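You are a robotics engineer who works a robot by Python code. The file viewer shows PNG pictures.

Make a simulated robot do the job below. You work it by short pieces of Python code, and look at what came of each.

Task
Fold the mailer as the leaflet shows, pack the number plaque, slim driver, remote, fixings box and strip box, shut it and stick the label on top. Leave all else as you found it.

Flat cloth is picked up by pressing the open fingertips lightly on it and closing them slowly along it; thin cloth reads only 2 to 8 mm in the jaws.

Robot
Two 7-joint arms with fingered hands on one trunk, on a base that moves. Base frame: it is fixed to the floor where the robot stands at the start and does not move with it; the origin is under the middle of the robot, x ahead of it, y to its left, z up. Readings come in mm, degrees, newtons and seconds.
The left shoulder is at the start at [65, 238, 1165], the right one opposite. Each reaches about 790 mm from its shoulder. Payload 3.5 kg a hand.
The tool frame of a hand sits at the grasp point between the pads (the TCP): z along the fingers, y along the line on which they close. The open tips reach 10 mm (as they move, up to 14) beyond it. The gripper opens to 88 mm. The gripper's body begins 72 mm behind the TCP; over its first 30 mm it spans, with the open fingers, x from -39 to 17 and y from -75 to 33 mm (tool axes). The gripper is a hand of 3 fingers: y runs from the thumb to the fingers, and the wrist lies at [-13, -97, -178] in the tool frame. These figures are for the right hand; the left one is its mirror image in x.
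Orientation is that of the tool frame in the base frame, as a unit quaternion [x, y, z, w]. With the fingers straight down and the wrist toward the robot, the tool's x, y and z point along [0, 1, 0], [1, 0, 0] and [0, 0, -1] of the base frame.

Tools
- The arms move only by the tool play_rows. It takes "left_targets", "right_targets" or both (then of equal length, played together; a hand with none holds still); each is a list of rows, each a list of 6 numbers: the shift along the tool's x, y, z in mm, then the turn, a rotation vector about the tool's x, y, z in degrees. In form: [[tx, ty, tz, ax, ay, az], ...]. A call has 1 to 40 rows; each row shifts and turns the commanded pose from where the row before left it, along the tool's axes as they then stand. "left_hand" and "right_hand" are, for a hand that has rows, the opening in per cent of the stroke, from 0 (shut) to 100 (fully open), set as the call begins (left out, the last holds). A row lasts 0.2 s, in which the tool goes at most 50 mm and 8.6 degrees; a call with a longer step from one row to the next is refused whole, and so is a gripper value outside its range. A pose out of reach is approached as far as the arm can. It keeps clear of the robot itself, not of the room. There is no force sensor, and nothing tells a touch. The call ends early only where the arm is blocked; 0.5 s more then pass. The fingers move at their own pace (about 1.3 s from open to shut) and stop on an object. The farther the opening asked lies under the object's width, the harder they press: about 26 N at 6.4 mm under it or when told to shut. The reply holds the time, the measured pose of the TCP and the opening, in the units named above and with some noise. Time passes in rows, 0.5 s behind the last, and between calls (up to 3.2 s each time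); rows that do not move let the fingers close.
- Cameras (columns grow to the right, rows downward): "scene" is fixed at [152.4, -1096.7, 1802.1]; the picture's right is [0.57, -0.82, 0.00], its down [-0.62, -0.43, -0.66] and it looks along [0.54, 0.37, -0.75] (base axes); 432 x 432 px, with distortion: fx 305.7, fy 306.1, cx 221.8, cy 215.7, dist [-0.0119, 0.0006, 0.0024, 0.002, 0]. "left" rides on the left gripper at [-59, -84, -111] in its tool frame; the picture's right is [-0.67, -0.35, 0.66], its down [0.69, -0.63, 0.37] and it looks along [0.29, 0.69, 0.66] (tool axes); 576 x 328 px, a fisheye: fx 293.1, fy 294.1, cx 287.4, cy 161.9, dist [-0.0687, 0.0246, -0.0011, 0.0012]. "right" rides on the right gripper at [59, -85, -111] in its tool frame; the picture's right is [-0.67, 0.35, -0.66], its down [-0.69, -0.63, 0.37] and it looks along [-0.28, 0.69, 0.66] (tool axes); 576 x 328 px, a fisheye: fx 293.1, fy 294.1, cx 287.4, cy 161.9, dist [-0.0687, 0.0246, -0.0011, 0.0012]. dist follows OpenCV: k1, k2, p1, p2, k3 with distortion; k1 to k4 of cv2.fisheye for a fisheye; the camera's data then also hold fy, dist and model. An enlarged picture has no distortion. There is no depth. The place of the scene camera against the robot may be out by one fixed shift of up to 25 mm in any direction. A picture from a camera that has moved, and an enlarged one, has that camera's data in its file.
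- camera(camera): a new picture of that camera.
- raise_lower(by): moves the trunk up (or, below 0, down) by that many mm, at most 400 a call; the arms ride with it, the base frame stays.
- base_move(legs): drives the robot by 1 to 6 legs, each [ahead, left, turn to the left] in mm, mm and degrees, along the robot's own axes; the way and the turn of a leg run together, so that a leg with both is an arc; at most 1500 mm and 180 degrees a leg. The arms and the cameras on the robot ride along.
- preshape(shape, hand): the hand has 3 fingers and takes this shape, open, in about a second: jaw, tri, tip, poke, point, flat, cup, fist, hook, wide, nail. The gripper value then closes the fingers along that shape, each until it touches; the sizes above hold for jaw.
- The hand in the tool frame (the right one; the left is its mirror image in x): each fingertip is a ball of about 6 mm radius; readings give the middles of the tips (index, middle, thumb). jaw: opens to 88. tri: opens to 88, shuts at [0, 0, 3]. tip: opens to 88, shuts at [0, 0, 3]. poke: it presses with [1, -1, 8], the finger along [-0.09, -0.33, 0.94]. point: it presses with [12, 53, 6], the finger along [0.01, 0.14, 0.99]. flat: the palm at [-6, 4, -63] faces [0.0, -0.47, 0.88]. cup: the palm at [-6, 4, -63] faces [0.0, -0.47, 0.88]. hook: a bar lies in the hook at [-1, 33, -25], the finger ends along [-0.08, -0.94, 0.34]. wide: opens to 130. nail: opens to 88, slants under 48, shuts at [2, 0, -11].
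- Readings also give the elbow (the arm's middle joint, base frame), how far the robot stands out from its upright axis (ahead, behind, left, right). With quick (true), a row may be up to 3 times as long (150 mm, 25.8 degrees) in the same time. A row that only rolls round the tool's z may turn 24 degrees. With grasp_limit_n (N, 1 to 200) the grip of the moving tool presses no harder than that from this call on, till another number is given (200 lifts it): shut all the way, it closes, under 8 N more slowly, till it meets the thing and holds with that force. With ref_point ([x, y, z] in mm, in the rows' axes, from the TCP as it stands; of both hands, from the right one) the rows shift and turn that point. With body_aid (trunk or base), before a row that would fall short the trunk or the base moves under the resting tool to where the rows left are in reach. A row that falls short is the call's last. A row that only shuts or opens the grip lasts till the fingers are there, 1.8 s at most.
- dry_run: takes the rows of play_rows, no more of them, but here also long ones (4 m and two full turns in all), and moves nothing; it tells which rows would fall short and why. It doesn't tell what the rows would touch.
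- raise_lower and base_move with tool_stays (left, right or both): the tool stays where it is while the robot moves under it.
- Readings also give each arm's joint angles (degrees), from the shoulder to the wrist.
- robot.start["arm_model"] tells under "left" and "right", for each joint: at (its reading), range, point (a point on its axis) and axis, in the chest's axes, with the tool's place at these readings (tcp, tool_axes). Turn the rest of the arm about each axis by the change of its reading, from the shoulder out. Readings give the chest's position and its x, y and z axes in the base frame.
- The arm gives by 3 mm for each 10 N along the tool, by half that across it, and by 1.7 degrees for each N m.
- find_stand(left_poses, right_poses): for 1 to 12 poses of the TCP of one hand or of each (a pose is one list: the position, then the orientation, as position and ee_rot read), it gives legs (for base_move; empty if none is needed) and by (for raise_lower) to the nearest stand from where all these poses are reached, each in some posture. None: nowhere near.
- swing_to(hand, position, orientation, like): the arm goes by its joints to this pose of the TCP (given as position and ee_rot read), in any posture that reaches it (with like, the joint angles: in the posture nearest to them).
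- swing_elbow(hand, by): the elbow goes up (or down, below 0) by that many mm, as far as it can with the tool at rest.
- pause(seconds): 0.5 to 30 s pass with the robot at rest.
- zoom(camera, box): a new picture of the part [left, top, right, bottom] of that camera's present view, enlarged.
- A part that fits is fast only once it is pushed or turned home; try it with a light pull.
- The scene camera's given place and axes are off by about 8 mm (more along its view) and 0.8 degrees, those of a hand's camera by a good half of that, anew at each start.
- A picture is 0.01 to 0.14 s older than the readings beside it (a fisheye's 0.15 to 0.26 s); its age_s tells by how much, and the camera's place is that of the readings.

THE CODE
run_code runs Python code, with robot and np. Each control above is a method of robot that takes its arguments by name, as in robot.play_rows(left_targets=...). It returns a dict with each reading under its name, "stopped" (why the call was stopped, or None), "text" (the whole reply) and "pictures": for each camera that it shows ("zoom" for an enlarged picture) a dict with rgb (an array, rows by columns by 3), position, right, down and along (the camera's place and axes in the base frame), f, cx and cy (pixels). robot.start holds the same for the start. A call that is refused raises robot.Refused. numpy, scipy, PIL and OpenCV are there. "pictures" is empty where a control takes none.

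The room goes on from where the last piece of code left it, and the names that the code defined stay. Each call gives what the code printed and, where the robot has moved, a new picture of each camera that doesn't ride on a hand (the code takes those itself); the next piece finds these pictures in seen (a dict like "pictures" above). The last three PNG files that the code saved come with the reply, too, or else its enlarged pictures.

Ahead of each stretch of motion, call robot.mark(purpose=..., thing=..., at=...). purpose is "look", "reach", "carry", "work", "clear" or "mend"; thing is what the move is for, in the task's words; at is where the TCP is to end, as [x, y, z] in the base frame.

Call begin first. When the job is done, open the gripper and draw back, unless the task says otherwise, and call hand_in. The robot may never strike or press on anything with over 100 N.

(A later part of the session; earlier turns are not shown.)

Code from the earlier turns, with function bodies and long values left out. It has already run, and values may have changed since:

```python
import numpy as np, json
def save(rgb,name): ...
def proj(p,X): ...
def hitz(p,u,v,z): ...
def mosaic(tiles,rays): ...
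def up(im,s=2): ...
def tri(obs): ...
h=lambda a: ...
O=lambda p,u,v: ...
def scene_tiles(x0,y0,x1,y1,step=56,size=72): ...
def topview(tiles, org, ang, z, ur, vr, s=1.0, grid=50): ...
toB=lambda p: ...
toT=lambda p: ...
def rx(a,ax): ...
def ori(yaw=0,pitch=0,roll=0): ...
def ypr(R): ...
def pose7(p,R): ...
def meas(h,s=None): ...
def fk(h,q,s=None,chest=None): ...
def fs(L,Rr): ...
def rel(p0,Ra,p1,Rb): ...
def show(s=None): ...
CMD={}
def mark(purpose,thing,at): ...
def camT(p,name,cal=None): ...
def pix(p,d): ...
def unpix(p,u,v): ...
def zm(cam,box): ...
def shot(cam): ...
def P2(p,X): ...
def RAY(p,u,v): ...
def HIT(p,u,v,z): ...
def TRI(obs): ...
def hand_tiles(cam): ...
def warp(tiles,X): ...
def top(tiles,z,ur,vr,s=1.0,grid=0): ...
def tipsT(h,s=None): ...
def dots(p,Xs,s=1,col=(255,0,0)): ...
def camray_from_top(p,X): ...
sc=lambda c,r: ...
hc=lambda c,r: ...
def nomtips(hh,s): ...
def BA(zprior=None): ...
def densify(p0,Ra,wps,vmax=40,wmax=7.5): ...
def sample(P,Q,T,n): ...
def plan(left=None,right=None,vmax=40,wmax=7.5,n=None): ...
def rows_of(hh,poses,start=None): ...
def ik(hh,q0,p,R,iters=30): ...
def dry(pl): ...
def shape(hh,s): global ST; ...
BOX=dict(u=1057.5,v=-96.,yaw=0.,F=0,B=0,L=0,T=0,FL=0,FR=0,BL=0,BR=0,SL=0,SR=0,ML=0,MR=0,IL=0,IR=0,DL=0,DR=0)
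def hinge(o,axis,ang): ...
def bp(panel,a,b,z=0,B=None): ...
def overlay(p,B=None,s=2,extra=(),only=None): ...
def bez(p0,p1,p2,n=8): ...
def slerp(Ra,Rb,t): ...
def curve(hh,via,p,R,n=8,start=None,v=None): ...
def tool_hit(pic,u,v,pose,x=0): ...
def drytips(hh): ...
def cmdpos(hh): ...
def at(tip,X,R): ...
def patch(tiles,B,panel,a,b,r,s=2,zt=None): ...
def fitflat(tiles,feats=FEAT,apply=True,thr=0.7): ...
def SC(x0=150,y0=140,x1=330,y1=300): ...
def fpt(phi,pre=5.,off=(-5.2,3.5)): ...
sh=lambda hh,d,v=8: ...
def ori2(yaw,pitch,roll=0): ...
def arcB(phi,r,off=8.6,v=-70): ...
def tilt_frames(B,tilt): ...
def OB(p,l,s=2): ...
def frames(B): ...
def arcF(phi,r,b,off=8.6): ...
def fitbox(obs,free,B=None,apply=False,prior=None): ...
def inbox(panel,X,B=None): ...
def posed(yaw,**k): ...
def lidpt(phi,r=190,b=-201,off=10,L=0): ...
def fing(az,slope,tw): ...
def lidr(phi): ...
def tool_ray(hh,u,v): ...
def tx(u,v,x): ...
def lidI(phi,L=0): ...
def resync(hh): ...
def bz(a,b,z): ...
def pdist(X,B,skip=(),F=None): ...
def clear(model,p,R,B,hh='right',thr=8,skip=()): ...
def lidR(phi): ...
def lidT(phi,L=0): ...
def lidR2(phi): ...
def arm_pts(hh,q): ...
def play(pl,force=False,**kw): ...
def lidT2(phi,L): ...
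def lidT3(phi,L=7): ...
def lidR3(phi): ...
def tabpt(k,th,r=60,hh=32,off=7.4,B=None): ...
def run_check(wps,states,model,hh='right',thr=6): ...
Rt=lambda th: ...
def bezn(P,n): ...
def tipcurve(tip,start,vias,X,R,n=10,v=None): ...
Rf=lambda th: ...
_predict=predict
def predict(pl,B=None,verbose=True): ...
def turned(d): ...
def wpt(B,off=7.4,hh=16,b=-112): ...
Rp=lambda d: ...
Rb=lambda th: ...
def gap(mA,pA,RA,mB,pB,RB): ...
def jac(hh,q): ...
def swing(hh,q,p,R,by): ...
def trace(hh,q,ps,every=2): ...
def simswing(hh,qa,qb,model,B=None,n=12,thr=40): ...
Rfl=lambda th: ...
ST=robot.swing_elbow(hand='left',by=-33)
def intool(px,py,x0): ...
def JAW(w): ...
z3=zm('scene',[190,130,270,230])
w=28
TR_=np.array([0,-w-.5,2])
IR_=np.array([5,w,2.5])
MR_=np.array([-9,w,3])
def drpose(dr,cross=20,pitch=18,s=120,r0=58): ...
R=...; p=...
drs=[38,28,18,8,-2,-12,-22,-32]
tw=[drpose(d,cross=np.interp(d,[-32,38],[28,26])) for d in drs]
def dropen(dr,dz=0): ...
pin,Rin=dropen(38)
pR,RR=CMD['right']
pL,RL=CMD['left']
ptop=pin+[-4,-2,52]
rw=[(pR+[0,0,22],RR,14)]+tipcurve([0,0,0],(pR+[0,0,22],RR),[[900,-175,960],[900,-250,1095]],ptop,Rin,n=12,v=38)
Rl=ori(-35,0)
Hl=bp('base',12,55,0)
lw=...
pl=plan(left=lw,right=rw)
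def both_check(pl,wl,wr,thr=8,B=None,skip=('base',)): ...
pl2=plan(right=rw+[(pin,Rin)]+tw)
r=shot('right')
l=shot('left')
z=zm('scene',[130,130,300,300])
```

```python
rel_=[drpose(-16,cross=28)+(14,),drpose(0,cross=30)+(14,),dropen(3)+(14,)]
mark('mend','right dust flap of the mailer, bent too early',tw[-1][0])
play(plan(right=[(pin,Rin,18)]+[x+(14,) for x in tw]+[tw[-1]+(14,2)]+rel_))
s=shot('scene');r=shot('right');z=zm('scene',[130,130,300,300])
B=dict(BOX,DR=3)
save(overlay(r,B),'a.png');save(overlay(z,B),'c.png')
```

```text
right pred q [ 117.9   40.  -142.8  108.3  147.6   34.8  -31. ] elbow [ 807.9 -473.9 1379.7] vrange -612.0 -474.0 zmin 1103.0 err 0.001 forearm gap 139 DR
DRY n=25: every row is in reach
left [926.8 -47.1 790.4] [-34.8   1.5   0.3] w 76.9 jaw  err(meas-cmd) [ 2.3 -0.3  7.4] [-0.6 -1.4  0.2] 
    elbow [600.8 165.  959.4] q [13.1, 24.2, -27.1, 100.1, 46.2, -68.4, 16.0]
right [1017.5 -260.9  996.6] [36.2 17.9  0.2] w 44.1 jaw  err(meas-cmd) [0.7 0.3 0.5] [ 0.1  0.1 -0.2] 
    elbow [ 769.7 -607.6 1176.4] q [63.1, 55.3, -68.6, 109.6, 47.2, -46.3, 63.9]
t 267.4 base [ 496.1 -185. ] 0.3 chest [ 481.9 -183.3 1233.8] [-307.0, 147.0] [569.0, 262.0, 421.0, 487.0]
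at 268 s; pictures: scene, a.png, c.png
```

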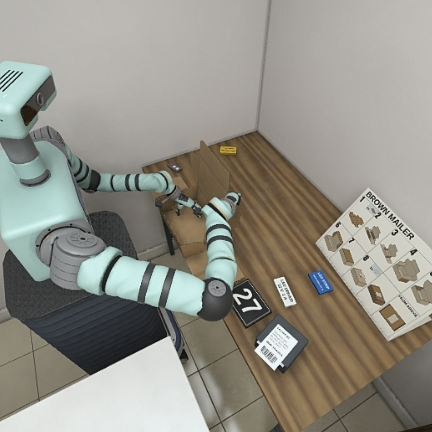

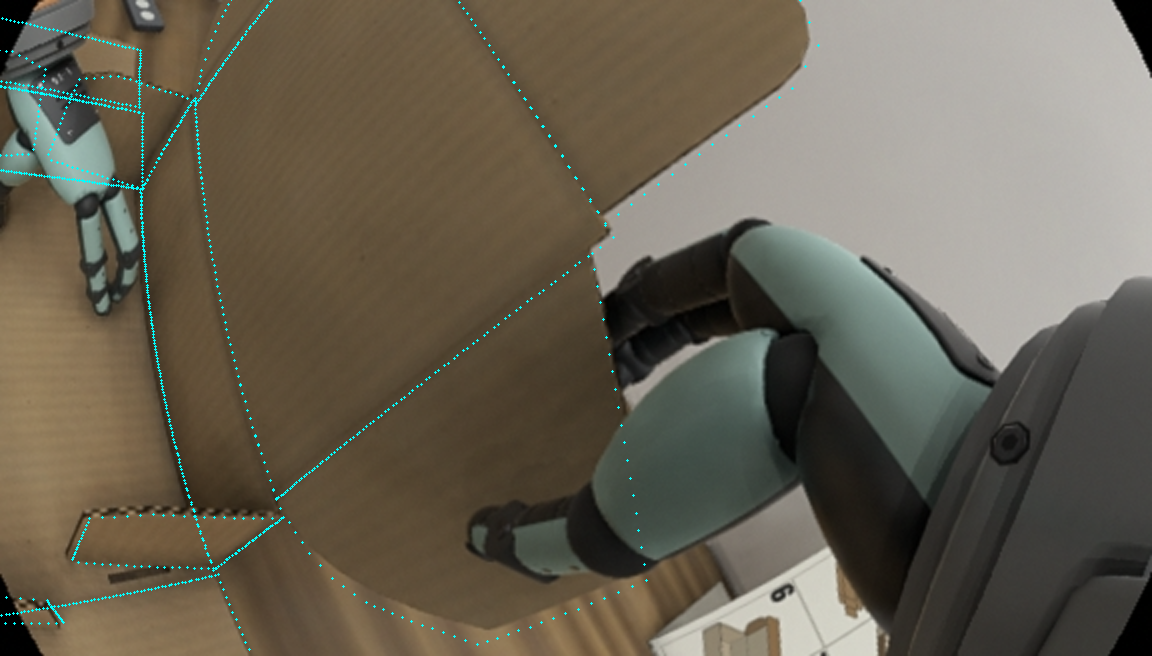

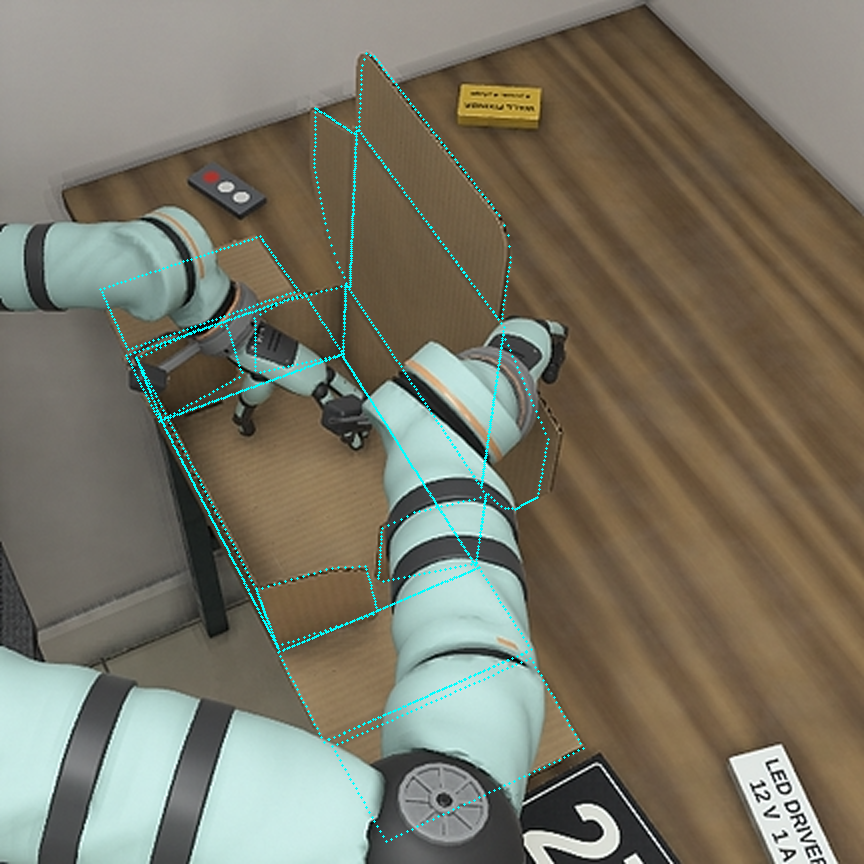

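```python
BOX.update(DR=-5,B=85,BR=101)
def bx(a,b,hh_): return bp('base',a,b,hh_)
YB=BOX['yaw']
w=28
Rn=ori(70,14)
def nud(th,hh_=58,off=-7.4): return at(IR_,tabpt('BR',th,r=62,hh=hh_,off=off),Rn)
p0,R0_=CMD['right']
way=[(p0+[0,-4,34],R0_,18)]+tipcurve([0,0,0],(p0+[0,-4,34],R0_),[[940,-275,1065],nud(101,58,-17)+[-5,-4,110]],nud(101,58,-17),Rn,n=10,v=32)
nd=[(nud(th),Rn,12) for th in(95,85,76)]
run_check(way,[{}]*len(way),JAW(w),thr=7);print('--')
run_check(nd,[dict(BR=t) for t in(95,85,76)],JAW(w),thr=5);print('--')
Rk=ori(72,40)
def hk(a,r,phi): 
    return bx(a,-133.5-r*np.cos(np.radians(phi)),r*np.sin(np.radians(phi)))
Xpre=bx(-79,-133.5-200,-13);print('pre',Xpre,'corner',bp('IR',-81,-314.5))
up_=[(nud(84,62)+[0,0,34],Rn,16)]
go=tipcurve(TR_,up_[-1][:2],[[880,-400,900],Xpre+[-8,-6,50]],Xpre,Rk,n=10,v=30)
run_check(up_+go,[dict(BR=88)]*11,JAW(w),thr=7)
allw=way+nd+up_+go
trace('right',ST['right_joint angles'],plan(right=allw)['right'],3)
pl=plan(right=allw);predict(pl);dry(pl)
```

```text
--
{'BR': 95} I-BR 0+, M-BR -3+, Md-BR 4+
{'BR': 85} I-BR 0+, M-BR -6+, Md-BR 1+, Mp-BR 4+
{'BR': 76} I-BR 0+, M-BR -7-, Md-BR -1+, Mp-BR 2+
--
pre [ 829.7 -434.4  767.5] corner [ 827.9 -415.4  780.5]
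{'BR': 88} M-BR 6-
r 0 [1017. -263. 1013.] el [ 767. -609. 1190.] wr [ 906. -361. 1152.] [ 65.  57. -69. 110.  50. -46.  63.] 0.0
r 3 [ 962. -261. 1019.] el [ 751. -631. 1211.] wr [ 874. -376. 1162.] [ 66.  63. -72. 119.  56. -40.  52.] 0.0
r 6 [ 940. -242.  932.] el [ 762. -611. 1179.] wr [ 881. -370. 1079.] [ 64.  57. -82. 110.  56. -24.  32.] 0.0
r 9 [ 940. -232.  840.] el [ 804. -550. 1184.] wr [ 905. -365.  989.] [  74.   45. -108.   92.   64.    3.   11.] 0.0
r 12 [ 936. -265.  839.] el [ 800. -563. 1201.] wr [ 901. -399.  988.] [  77.   48. -115.   94.   62.   10.   11.] 0.0
r 15 [ 933. -266.  879.] el [ 796. -577. 1229.] wr [ 898. -400. 1027.] [  81.   53. -114.  100.   63.    7.   12.] 0.0
r 18 [ 894. -342.  883.] el [ 752. -632. 1243.] wr [ 854. -493. 1013.] [  79.   65. -121.  106.   50.   25.    7.] 0.0
r 21 [ 849. -401.  840.] el [ 718. -658. 1202.] wr [ 805. -571.  942.] [  65.   69. -122.   98.   36.   49.   -3.] 0.0
r 23 [ 836. -415.  787.] el [ 710. -642. 1134.] wr [ 790. -598.  861.] [  52.   60. -119.   79.   27.   70.  -10.] 0.0
right pred q [  51.9   59.8 -118.8   79.1   26.9   70.3  -10.1] elbow [ 710.3 -642.5 1133.7] vrange -658.0 -550.0 zmin 1134.0 err 0.001 forearm gap 124 DR
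white table gap [225. 237. 244. 239. 226. 212. 201. 194. 193. 202. 199. 194. 186. 186. 190. 186. 158. 129.  99.  70.  47.  29.  18.  15.]
DRY n=24: every row is in reach
at 270 s; pictures: scene
```

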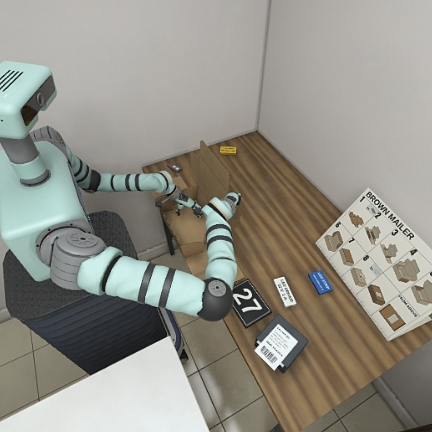

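```python
nd=[(nud(th),Rn,12) for th in(97,89,82)]
up_=[(nud(92,62)+[0,0,12],Rn,14),(nud(92,62)+[0,-4,34],Rn,16)]
Xpre=bx(-79,-133.5-201,-13.5)
go=tipcurve(TR_,up_[-1][:2],[[880,-400,900],Xpre+[-8,-6,50]],Xpre,Rk,n=10,v=28)
mark('work','back right corner tab of the mailer',nd[-1][0])
play(plan(right=way+nd+up_),quiet=True)
mark('reach','right side wall of the mailer',go[-1][0])
play(plan(right=go))
BOX.update(BR=87)
s=shot('scene');r=shot('right');l=shot('left');z=zm('scene',[150,200,290,340])
p,R=meas('right');print(p+R@TR_,tipsT('right'))
save(overlay(r,extra=[p+R@TR_]),'a.png');save(overlay(l),'b.png');save(overlay(z,extra=[p+R@TR_]),'c.png')
```

```text
right pred q [  80.6   50.7 -112.5   99.1   64.6    4.7   12.8] elbow [ 799.9 -569.4 1224.5] vrange -631.0 -551.0 zmin 1173.0 err 0.001 forearm gap 125 DR
DRY n=15: every row is in reach
right pred q [  51.    60.2 -117.1   79.    25.7   69.7   -9.2] elbow [ 707.  -644.8 1132. ] vrange -661.0 -592.0 zmin 1132.0 err 0.0 forearm gap 175 DR
white table gap [170. 143. 116.  89.  63.  42.  27.  17.  15.]
Traceback (most recent call last):
  File "code121", line 8, in <module>
    play(plan(right=go))
    ~~~~^^^^^^^^^^^^^^^^
  File "code72", line 27, in play
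    if not predict(pl) and not force: raise RuntimeError('elbow check')
                                      ^^^^^^^^^^^^^^^^^^^^^^^^^^^^^^^^^
RuntimeError: elbow check
at 274 s; pictures: scene
```

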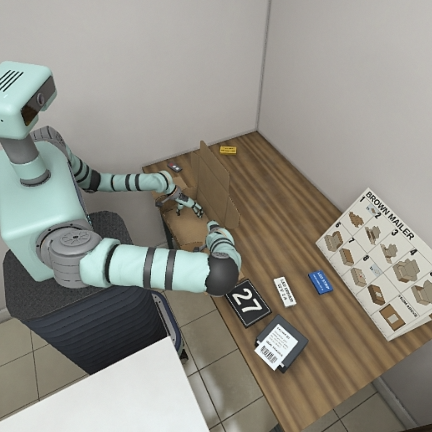

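```python
def predict(pl,B=None,verbose=True):
    okk=_predict(pl,B,verbose)
    if 'right' in pl:
        q=ST['right_joint angles'];g=[]
        for p,R in pl['right']:
            q,e=ik('right',q,p,R);P=fk('right',q)[0]
            X=np.array([P[3]+(P[5]-P[3])*t for t in np.linspace(0,1,8)]+[P[6],p+R@np.array([62,-92,-118])])
            g.append((np.linalg.norm(np.maximum(X-[662,-530,950],0),axis=1)-np.array([58]*8+[45,22])).min())
        if min(g)<60: print('cabinet gap',np.round(g))
        if min(g[1:] or g)<15: okk=False
    return okk
show()
play(plan(right=go))
BOX.update(BR=87)
s=shot('scene');r=shot('right');l=shot('left');z=zm('scene',[150,200,290,340])
p,R=meas('right');print(p+R@TR_,tipsT('right'))
save(overlay(r,extra=[p+R@TR_]),'a.png');save(overlay(l),'b.png');save(overlay(z,extra=[p+R@TR_]),'c.png')
```

```text
left [927.3 -47.5 790.6] [-35.    1.4   0.3] w 77.2 jaw  err(meas-cmd) [ 2.9 -0.7  7.6] [-0.6 -1.3 -0. ] 
    elbow [601.3 163.3 959. ] q [13.2, 24.2, -27.1, 100.1, 46.3, -68.6, 16.1]
right [ 937.5 -255.8  876.5] [69.6 13.9 -0.2] w 43.2 jaw  err(meas-cmd) [ 1.1 -1.1 -0.8] [-0.1 -0.1 -0.4] 
    elbow [ 801.2 -574.8 1215. ] q [78.6, 51.8, -109.0, 100.2, 62.1, 1.4, 15.3]
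t 273.8 base [ 496.1 -185. ] 0.3 chest [ 482.2 -183.5 1233.5] [-307.0, 147.0] [494.0, 262.0, 420.0, 473.0]
right pred q [  51.    60.2 -117.1   79.    25.7   69.7   -9.2] elbow [ 707.  -644.8 1132. ] vrange -661.0 -592.0 zmin 1132.0 err 0.0 forearm gap 175 DR
cabinet gap [190. 174. 152. 125. 100.  78.  61.  50.  38.]
DRY n=9: every row is in reach
left [927.2 -47.5 790.5] [-34.8   1.4   0.4] w 77.0 jaw  err(meas-cmd) [ 2.7 -0.7  7.5] [-0.5 -1.4  0.2] 
    elbow [601.3 163.3 959. ] q [13.2, 24.2, -27.1, 100.1, 46.3, -68.6, 16.1]
right [ 837.  -414.2  786.1] [71.9 39.8  0. ] w 43.2 jaw  err(meas-cmd) [ 1.   1.6 -0.8] [-0.2  0.1 -0.1] 
    elbow [ 706.9 -648.5 1131.7] q [50.8, 61.2, -115.9, 80.7, 25.6, 67.8, -8.7]
t 278.7 base [ 496.1 -185. ] 0.3 chest [ 481.4 -184.7 1232.2] [-307.0, 147.0] [494.0, 262.0, 420.0, 541.0]
[ 830.6 -433.8  766.3] [[ 839.1 -389.5  801.6]
 [ 853.2 -394.   800.6]
 [ 830.5 -434.2  766.1]]
at 279 s; pictures: scene, a.png, b.png, c.png
```

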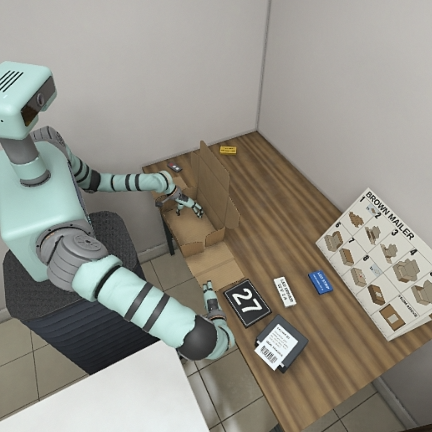

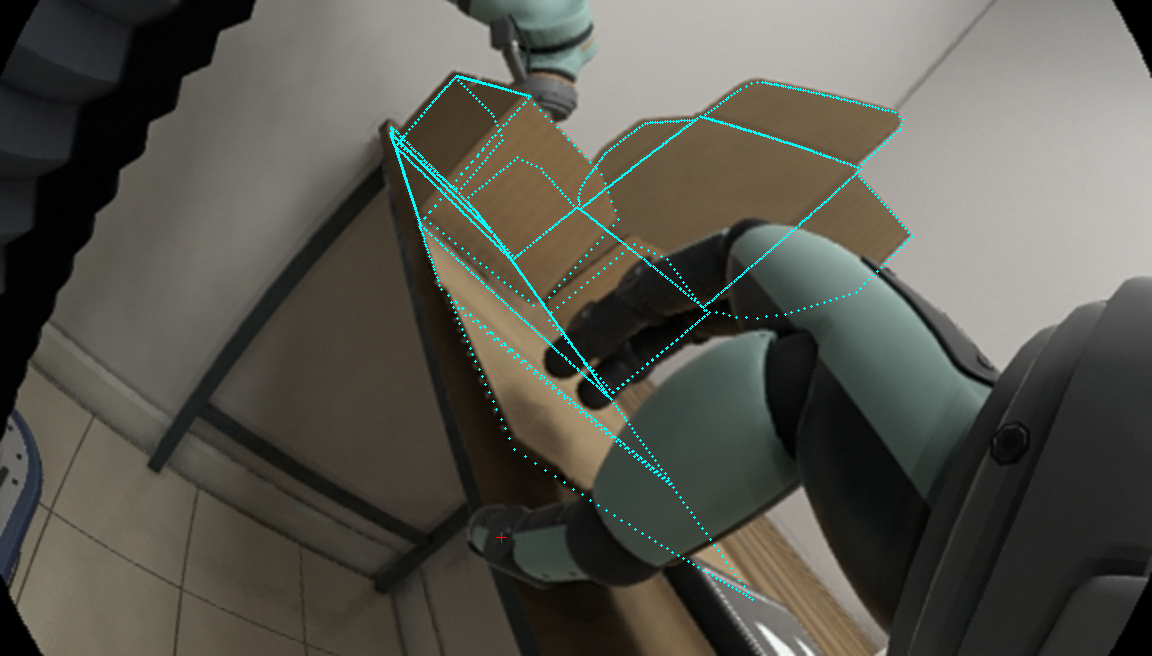

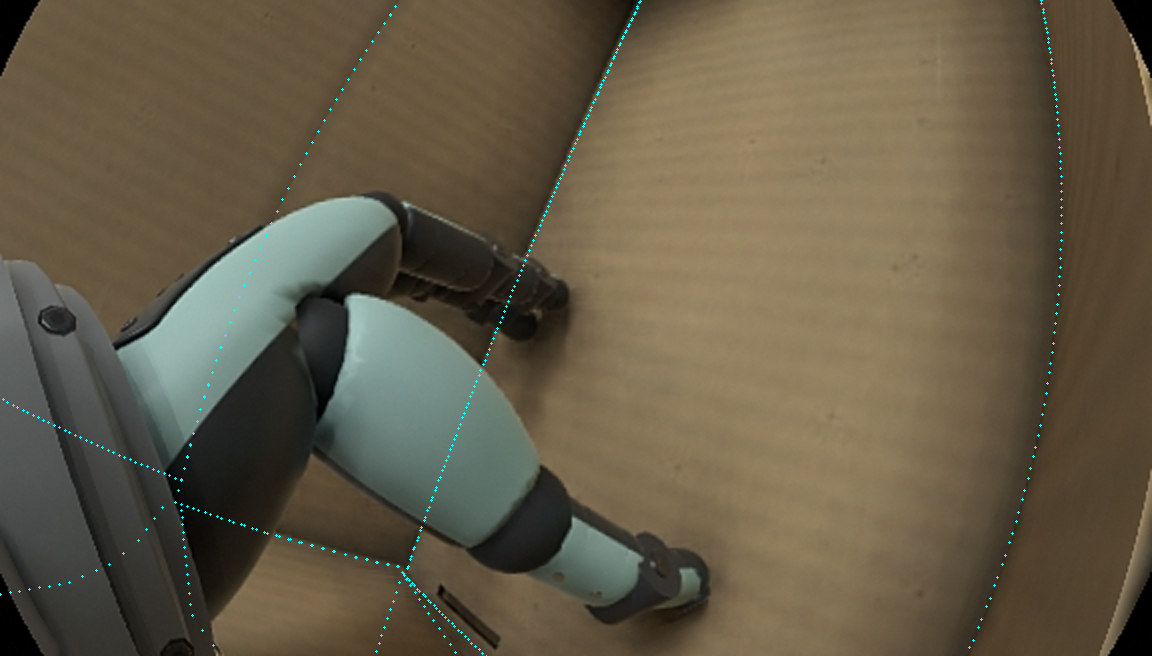

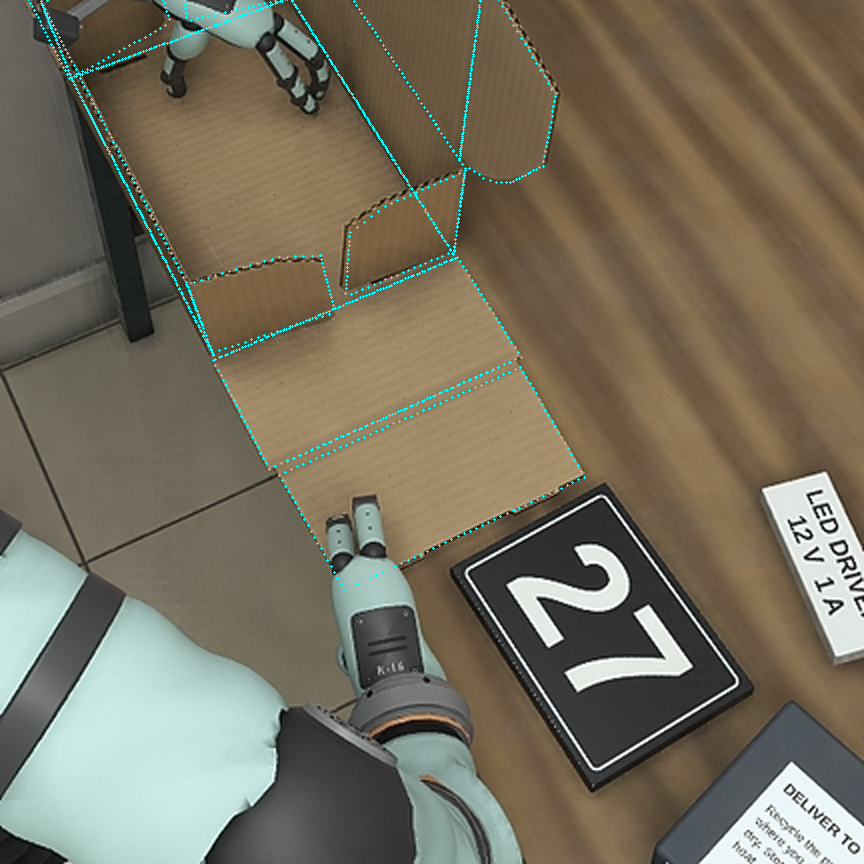

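```python
def hkp(a,r,phi,yaw=72,pitch=40): R=ori(yaw,pitch);return at(TR_,hk(a,r,phi),R),R
s1=[(at(TR_,bx(-78,-133.5-175,-13.5),Rk),Rk,10),hkp(-77,173,-1)+(8,),hkp(-75,171,4)+(10,),hkp(-68,168,11,74)+(14,),hkp(-58,165,19,78)+(18,),hkp(-50,162,27,82)+(20,)]
mark('work','right side wall of the mailer',s1[-1][0])
play(plan(right=s1))
s=shot('scene');r=shot('right');l=shot('left');z=zm('scene',[150,200,290,340])
B=dict(BOX,SR=22,MR=8,IR=8)
save(overlay(r,B),'a.png');save(overlay(z,B),'c.png')
```

```text
right pred q [  67.7   63.8 -119.6   92.9   22.5   60.     3.1] elbow [ 739.2 -640.5 1196.5] vrange -652.0 -641.0 zmin 1129.0 err 0.001 forearm gap 153 table
cabinet gap [ 38.  39.  40.  43.  47.  53.  62.  75.  88. 101.]
DRY n=10: every row is in reach
left [927.5 -47.4 790.3] [-34.9   1.2   0.3] w 76.9 jaw  err(meas-cmd) [ 3.1 -0.6  7.3] [-0.5 -1.2  0.1] 
    elbow [602.8 162.9 959.2] q [13.3, 24.2, -27.0, 100.3, 46.4, -68.8, 16.3]
right [ 861.5 -360.   873.4] [81.4 39.6  0. ] w 43.0 jaw  err(meas-cmd) [-0.5 -1.3 -0.5] [-0.3  0.1 -0.5] 
    elbow [ 741.3 -642.1 1196.6] q [67.9, 64.8, -119.6, 94.3, 23.0, 58.9, 3.0]
t 282.0 base [ 496.1 -184.9] 0.3 chest [ 481.5 -184.2 1231.1] [-307.0, 147.0] [495.0, 262.0, 420.0, 538.0]
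at 282 s; pictures: scene, a.png, c.png
```

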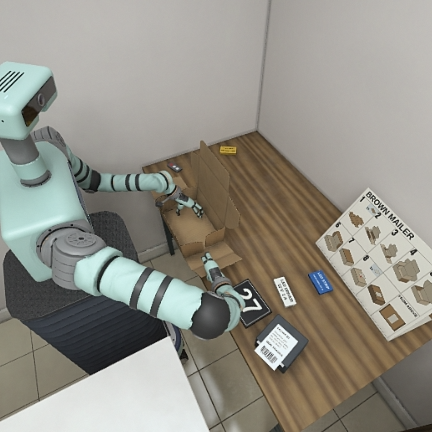

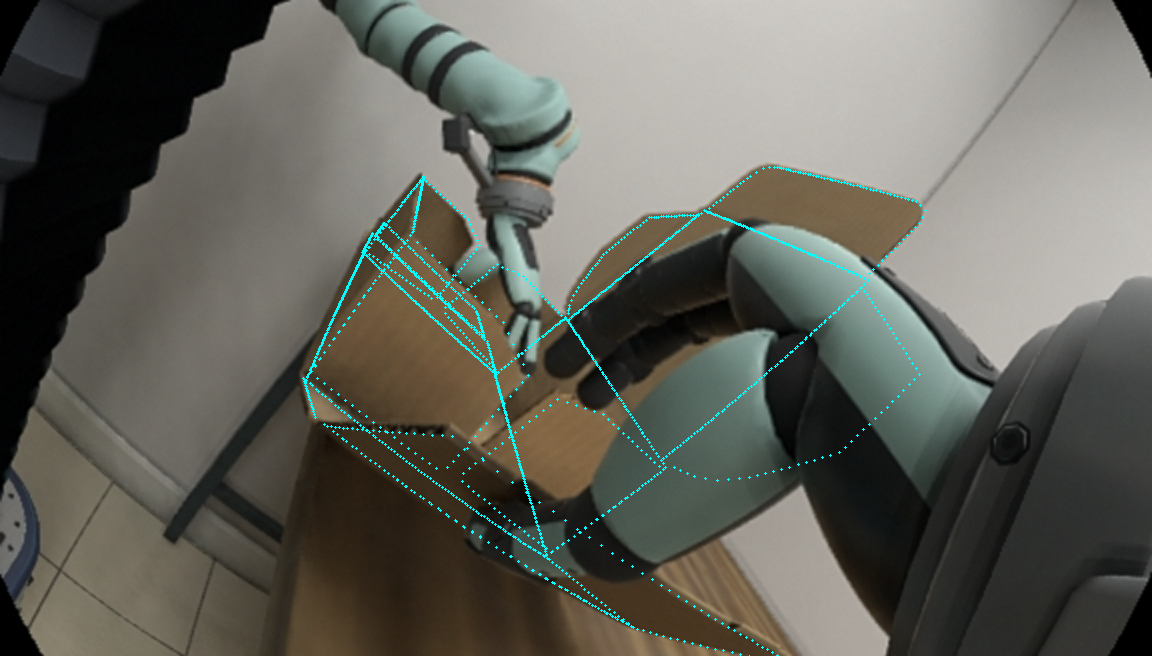

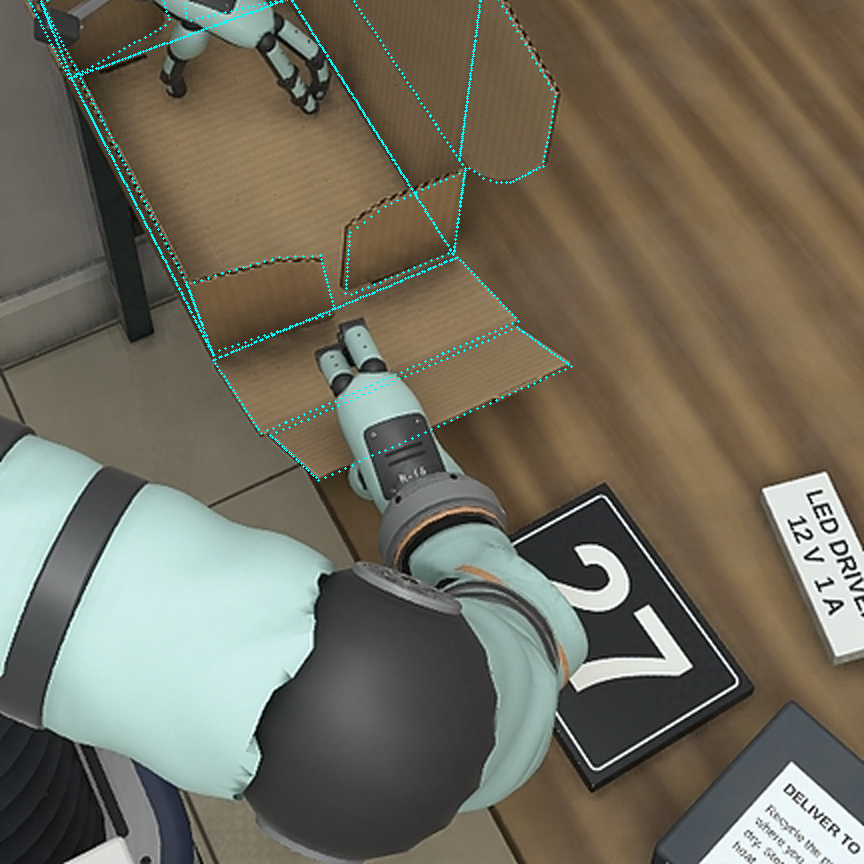

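```python
s2=[hkp(a,r_,ph,yw)+(24,) for a,r_,ph,yw in((-42,160,36,85),(-34,158,46,88),(-26,157,56,89),(-20,156,66,89),(-15,155,76,89),(-12,154,86,89),(-10,153,95,89),(-10,151,102,89))]
mark('work','right side wall of the mailer',s2[-1][0])
play(plan(right=s2))
s=shot('scene');r=shot('right');l=shot('left');z=zm('scene',[150,170,290,310])
B=dict(BOX,SR=90,MR=16,IR=16,FR=90,BR=90)
save(overlay(r,B),'a.png');save(overlay(z,B),'c.png')
```

```text
right pred q [  81.7   47.3 -112.8   96.1   35.8   40.4   16.1] elbow [ 808.6 -553.5 1219.7] vrange -635.0 -554.0 zmin 1209.0 err 0.0 forearm gap 131 DR
DRY n=9: every row is in reach
left [927.5 -47.6 790.5] [-35.    1.5   0.3] w 77.0 jaw  err(meas-cmd) [ 3.1 -0.8  7.5] [-0.6 -1.4 -0. ] 
    elbow [601.4 165.4 957.9] q [13.2, 24.3, -27.0, 100.5, 46.3, -68.6, 16.1]
right [ 904.3 -182.5  949.4] [88.8 39.8 -0. ] w 44.4 jaw  err(meas-cmd) [3.  0.6 1.3] [-0.2 -0.  -0.2] 
    elbow [ 812.4 -552.6 1221.9] q [82.6, 47.2, -113.5, 96.9, 37.6, 39.8, 15.1]
t 284.9 base [ 496.1 -185. ] 0.3 chest [ 481.8 -183.7 1230.9] [-307.0, 147.0] [494.0, 262.0, 421.0, 448.0]
at 285 s; pictures: scene, a.png, c.png
```

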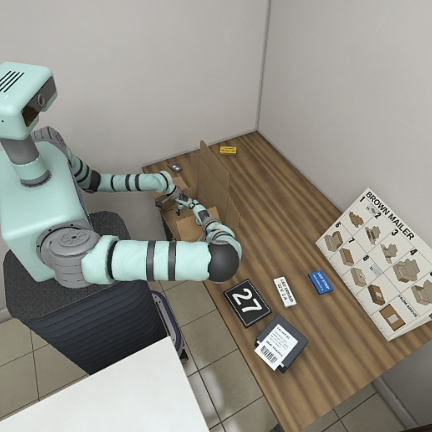

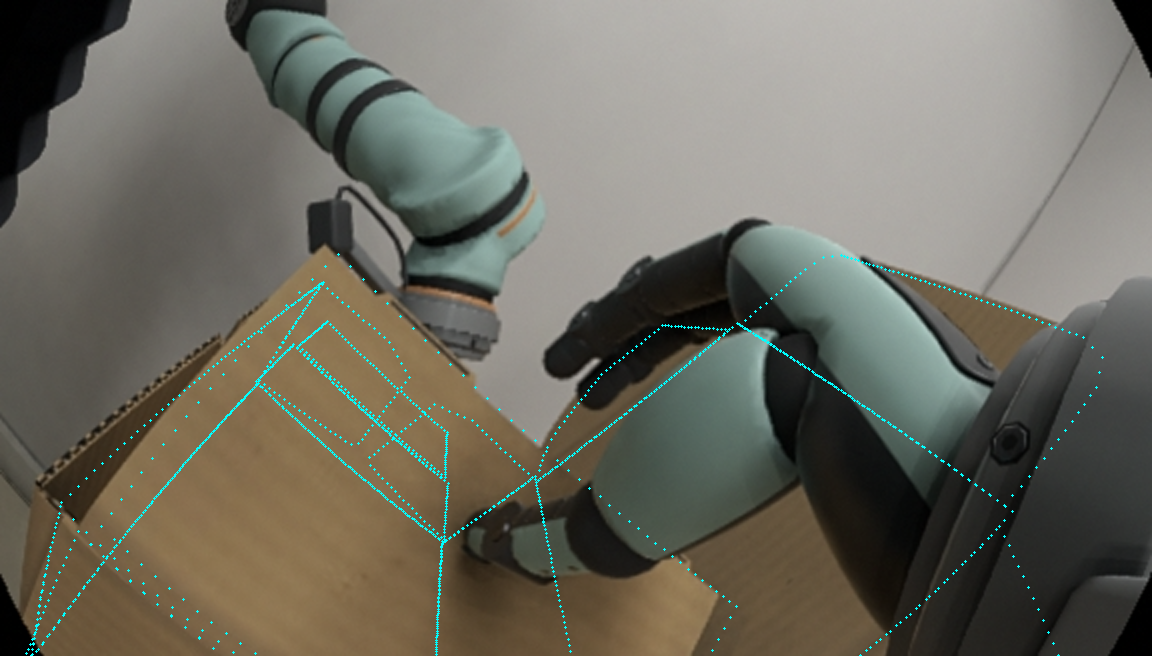

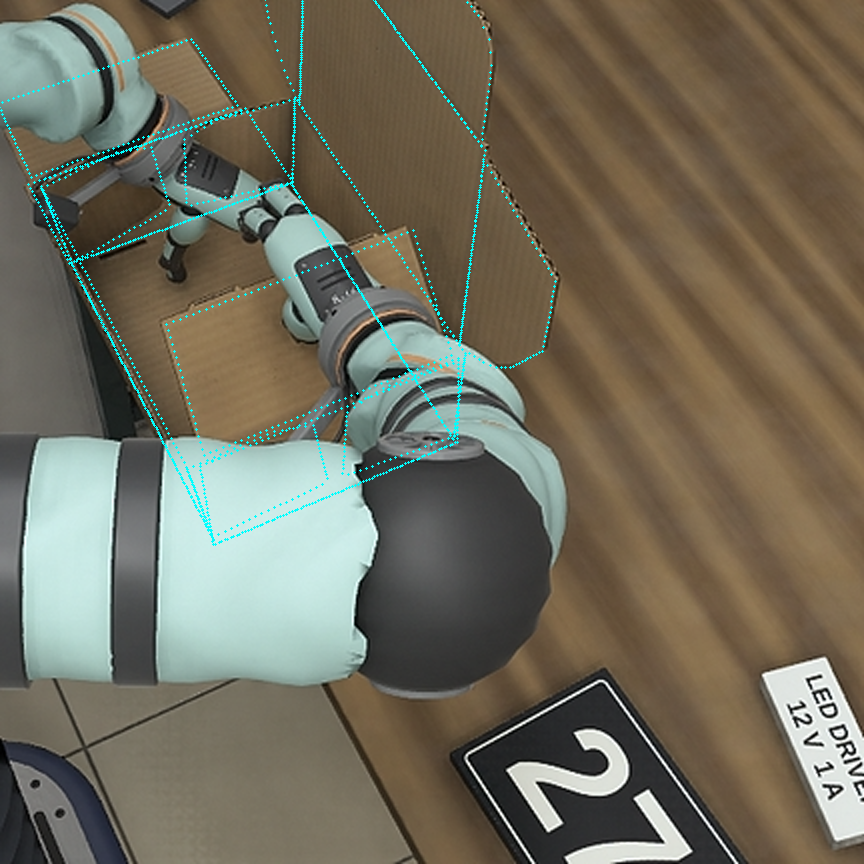

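```python
Bn=fitbox(OB(r,[(38,486,'F',-174.5,-130.5),(220,338,'F',-174.5,-10.5)]),['F'])
Bn=fitbox(OB(r,[(326,246,'IR',-81,-314.5),(715,598,'IR',81,-314.5)])+OB(z,[(163,322,'IR',-81,-314.5),(410,228,'IR',81,-314.5)]),['SR','IR'],dict(B,MR=16))
BOX.update(FR=88,BR=90,F=79)
def flap_pt(S,Mm,d,off,a=0,side='R'):
    sb=-1 if side=='R' else 1
    return bp('I'+side,a,sb*(228+d),-off,dict(BOX,**{'S'+side:S,'M'+side:Mm,'I'+side:Mm}))
F50=np.array([-2,50,2.5]);T50=np.array([0,-50.1,1.2])
R45=ori(89,45)
ret=[hkp(-10,r_,ph,89,pt)+(26,) for r_,ph,pt in((155,88,41),(158,74,43),(162,60,45))]
for S in(45,55,62): print(S,'free end',flap_pt(S,2,89,0).round())
p,R=ret[-1][:2];print('fingers',(p+R@F50).round(),'thumb',(p+R@T50).round(),'tcp',p.round())
pend=at(F50,flap_pt(50,2,89,0)+[0,-28,14],R45);print(pend,(pend+R45@T50))
```

```text
{'F': 78.3} res [1.1 0.5]
{'SR': 90.3, 'IR': 21.3} res [4.5 2.3 0.9 1. ]
45 free end [ 909. -360.  915.]
55 free end [ 910. -335.  934.]
62 free end [ 910. -316.  945.]
fingers [ 903. -260.  976.] thumb [ 900. -332.  906.] tcp [ 900. -297.  942.]
[ 906.9 -413.1  905.4] [ 906.3 -447.7  869.2]
at 285 s; pictures: none, as the robot has not moved
```

```python
BOX.update(F=78.5)
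pend=at(F50,[910,-385,962],R45)
mark('reach','right inner side wall of the mailer',pend)
play(plan(right=ret[:2]+[(np.array([903,-305,945.]),R45,30),(np.array([908,-370,940.]),R45,30),(pend,R45,26)]),right_hand=100)
s=shot('scene');r=shot('right');l=shot('left');z=zm('scene',[150,170,290,310])
B=dict(BOX,SR=55,MR=4,IR=4)
save(overlay(r,B),'a.png');save(overlay(z,B),'c.png')
```

```text
right pred q [  73.2   64.6 -122.2   76.1    4.6   88.1    8.1] elbow [ 746.9 -636.1 1216.5] vrange -636.0 -567.0 zmin 1217.0 err 0.0 forearm gap 148 DR
DRY n=9: every row is in reach
left [928.8 -48.1 791. ] [-35.    1.4   0.4] w 76.9 jaw  err(meas-cmd) [ 4.3 -1.3  8. ] [-0.5 -1.4 -0. ] 
    elbow [600.8 165.4 961.6] q [13.2, 24.2, -27.1, 99.9, 46.3, -68.1, 15.8]
right [ 907.6 -423.5  928.2] [88.8 45.   0.2] w 86.2 jaw  err(meas-cmd) [ 0.3 -1.4 -0.2] [ 0.   0.1 -0. ] 
    elbow [ 748.  -639.9 1219.1] q [72.9, 65.1, -121.4, 77.1, 4.5, 87.0, 8.5]
t 288.1 base [ 496.1 -185. ] 0.3 chest [ 481.9 -184.6 1233. ] [-307.0, 147.0] [495.0, 262.0, 420.0, 532.0]
at 289 s; pictures: scene, a.png, c.png
```

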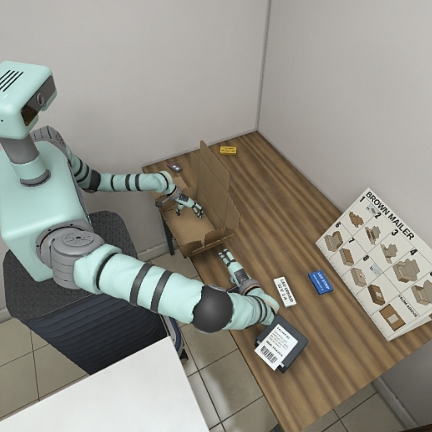

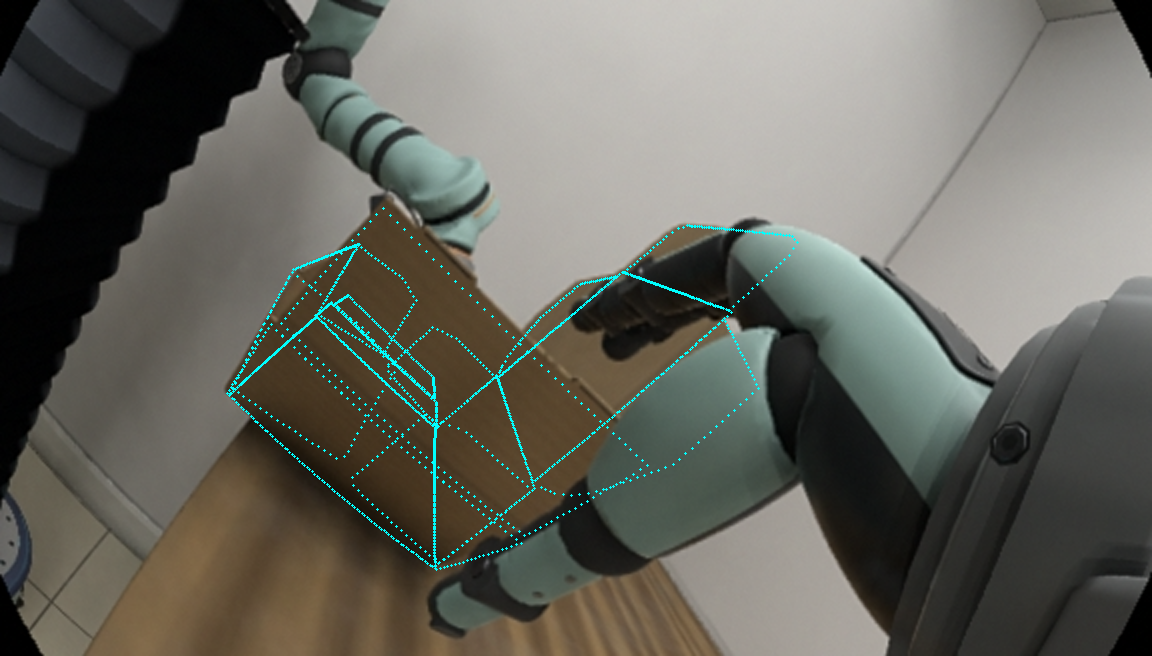

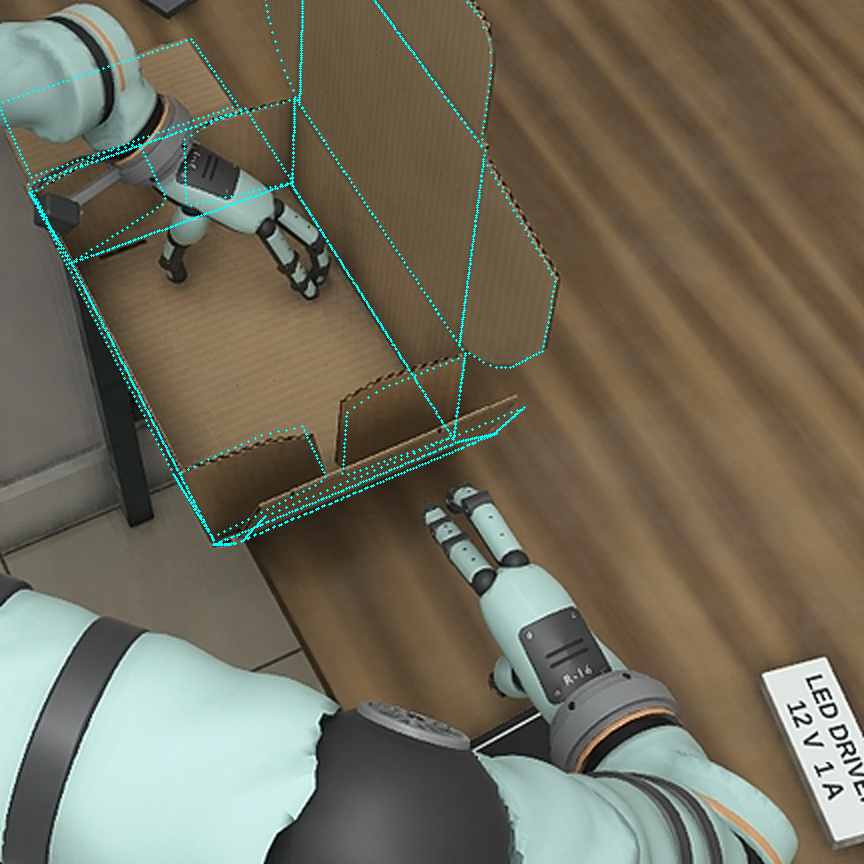

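```python
BOX.update(SR=57,MR=5,IR=5,F=81,FR=86,BR=94)
def fpose(S,Mm,d,pitch,w_=50,off=7.4,side='R'):
    sg=1 if side=='R' else -1
    R=ori(sg*90+BOX['yaw'],pitch);return at([-2*sg,w_,2.7],flap_pt(S,Mm,d,off,side=side),R),R
K=[(57,5,62,45),(66,7,62,45),(78,11,62,44),(90,17,62,42),(90,25,62,40),(90,33,62,37),(90,41,61,32),(90,47,60,27)]
st2=[fpose(57,5,64,45,off=26)+(26,)]+[fpose(*k)+(18,) for k in K]
for k,x in zip(K,st2[1:]):
    B=dict(BOX,SR=k[0],MR=k[1],IR=k[1],FR=90,BR=90);print(k,clear(JAW(50),x[0],x[1],B,thr=15),'| gap %.0f'%gap(JAW(50),*CMD['left'],JAW(50),x[0],x[1])[0])
mark('work','right inner side wall of the mailer',st2[-1][0])
play(plan(right=st2))
s=shot('scene');r=shot('right');l=shot('left');z=zm('scene',[150,170,290,310])
B=dict(BOX,SR=90,MR=47,IR=47,FR=90,BR=90)
save(overlay(r,B),'a.png');save(overlay(l,B),'b.png');save(overlay(z,B),'c.png')
```

```text
(57, 5, 62, 45) I-IR 0-, M-IR -0-, Id-IR 1-, Md-IR 1-, Ip-IR 8-, Mp-IR 8- | gap 241
(66, 7, 62, 45) I-IR 0-, M-IR -0-, Id-IR 4-, Md-IR 4-, Ip-IR 14-, Mp-IR 14- | gap 220
(78, 11, 62, 44) I-IR 0-, M-IR -0-, Id-IR 9-, Md-IR 9- | gap 186
(90, 17, 62, 42) I-IR 0-, M-IR -0-, Id-IR 12-, Md-IR 12- | gap 144
(90, 25, 62, 40) I-IR 0-, M-IR -0-, Id-IR 14-, Md-IR 14- | gap 126
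(90, 33, 62, 37) I-IR 0-, M-IR -0-, Id-IR 14-, Md-IR 14- | gap 109
(90, 41, 61, 32) I-IR 0-, M-IR -0-, T-SR 14-, Id-IR 14-, Md-IR 14- | gap 96
(90, 47, 60, 27) I-IR 0-, M-IR -0-, Id-IR 14-, Md-IR 14- | gap 90
right pred q [  79.6   40.3 -120.6   85.3   31.7   37.5   20. ] elbow [ 817.3 -527.6 1196.3] vrange -628.0 -528.0 zmin 1172.0 err 0.0 forearm gap 71 IR
DRY n=14: every row is in reach
left [928.6 -47.6 791.1] [-35.    1.6   0.3] w 77.0 jaw  err(meas-cmd) [ 4.1 -0.9  8.1] [-0.7 -1.5 -0. ] 
    elbow [603.9 166.5 959.5] q [13.2, 24.2, -27.1, 100.2, 46.2, -68.3, 16.0]
right [ 910.4 -215.8  855.7] [89.4 27.2  0. ] w 87.2 jaw  err(meas-cmd) [ 1.5  0.  -0.1] [ 0.2  0.  -0. ] 
    elbow [ 819.5 -531.1 1194.4] q [79.8, 40.9, -120.1, 86.1, 31.5, 36.9, 20.4]
t 292.4 base [ 496.1 -184.9] 0.3 chest [ 482.2 -183.3 1231.7] [-307.0, 147.0] [494.0, 262.0, 421.0, 426.0]
at 293 s; pictures: scene, a.png, b.png, c.png
```

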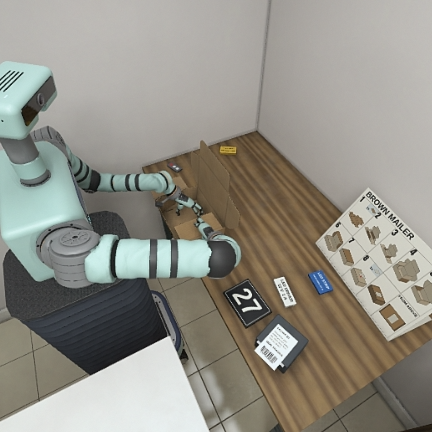

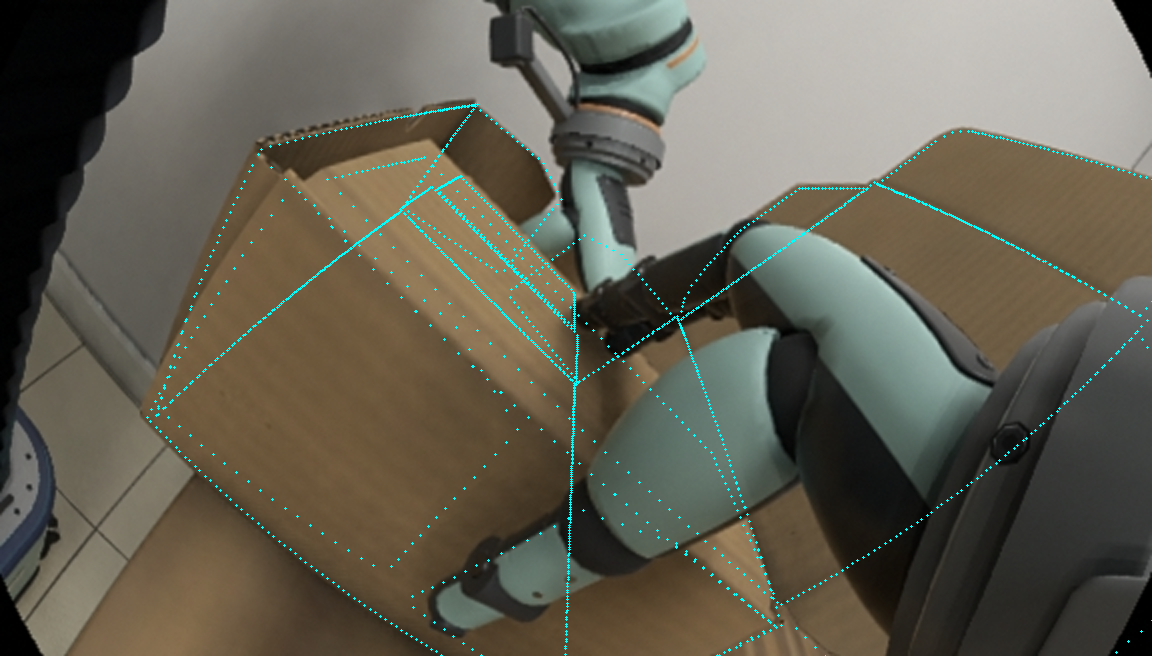

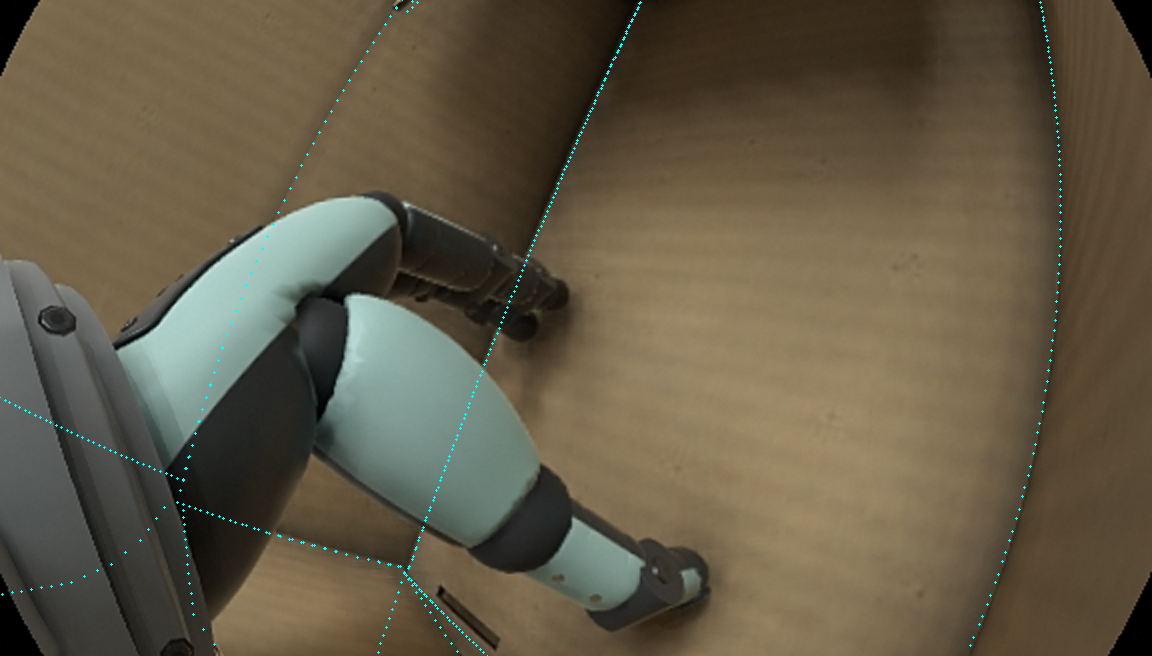

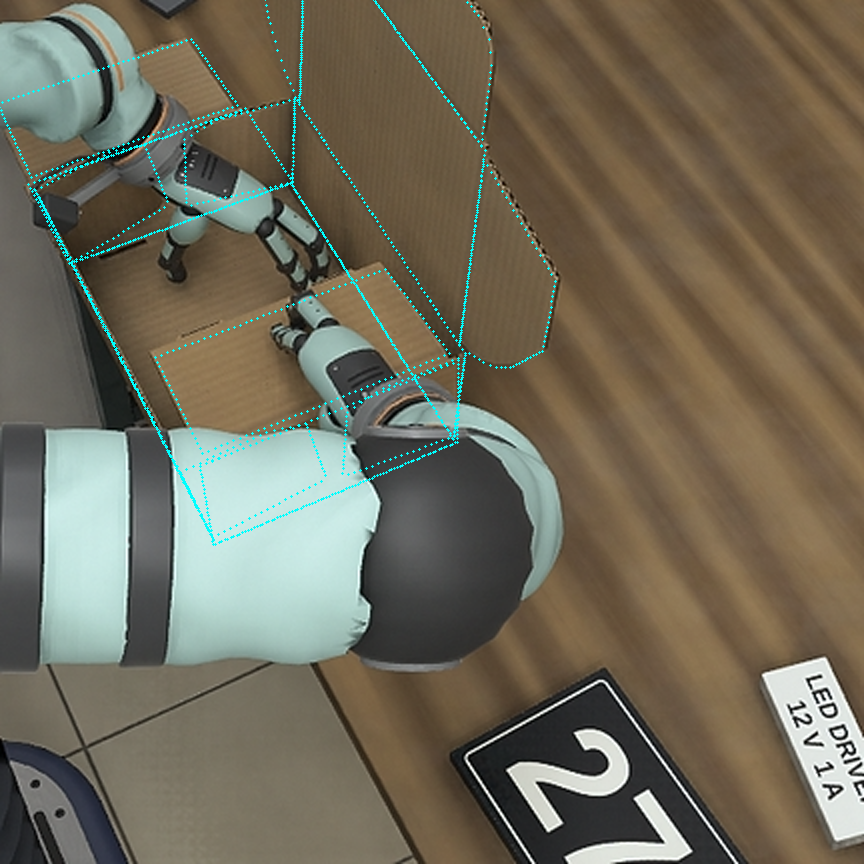

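```python
def stepose(thI,d,pct,pitch,side='R',lift=2):
    sg=1 if side=='R' else -1;w_=(12.5+0.88*pct)/2
    Mm=(thI-90)/2;p,R=fpose(90,Mm,d,pitch,w_=w_,side=side);p=p+[0,0,lift]
    return p,R,w_,dict(BOX,**{'S'+side:90,'M'+side:Mm,'I'+side:Mm,'F'+side:90,'B'+side:90})
for k in((206,57,76,14),(232,52,48,3),(256,46,26,-5),(270,43,12,-8)):
    p,R,w_,B=stepose(*k);print(k,p.round(1),inbox('base',p).round(1),'thumb',inbox('base',p+R@[0,-w_-.5,2]).round(1),clear(JAW(w_),p,R,B,thr=9))
```

```text
(206, 57, 76, 14) [ 908.8 -214.3  848.6] [  -2.  -112.7   68.1] thumb [  -2.  -151.2   56.5] I-IR 2-, M-IR 2-
(232, 52, 48, 3) [ 908.8 -218.6  837.5] [  -2. -117.   57.] thumb [  -2.  -144.7   53.5] I-IR 1-, M-IR 1-, T-SR 3-, Td-SR 7-
(256, 46, 26, -5) [ 908.7 -227.8  832.7] [  -2.  -126.1   52.2] thumb [  -2.  -144.4   51.8] I-IR 1-, M-IR 0-, T-SR 3-, Td-SR 6-, Tm-SR 9-
(270, 43, 12, -8) [ 908.7 -232.3  831.8] [  -2.  -130.6   51.3] thumb [  -2.  -142.8   51. ] I-IR 0-, M-IR 0-, T-SR 1-, Td-SR 5-, Tp-SR 9-, Tm-MR 8-
at 293 s; pictures: none, as the robot has not moved
```

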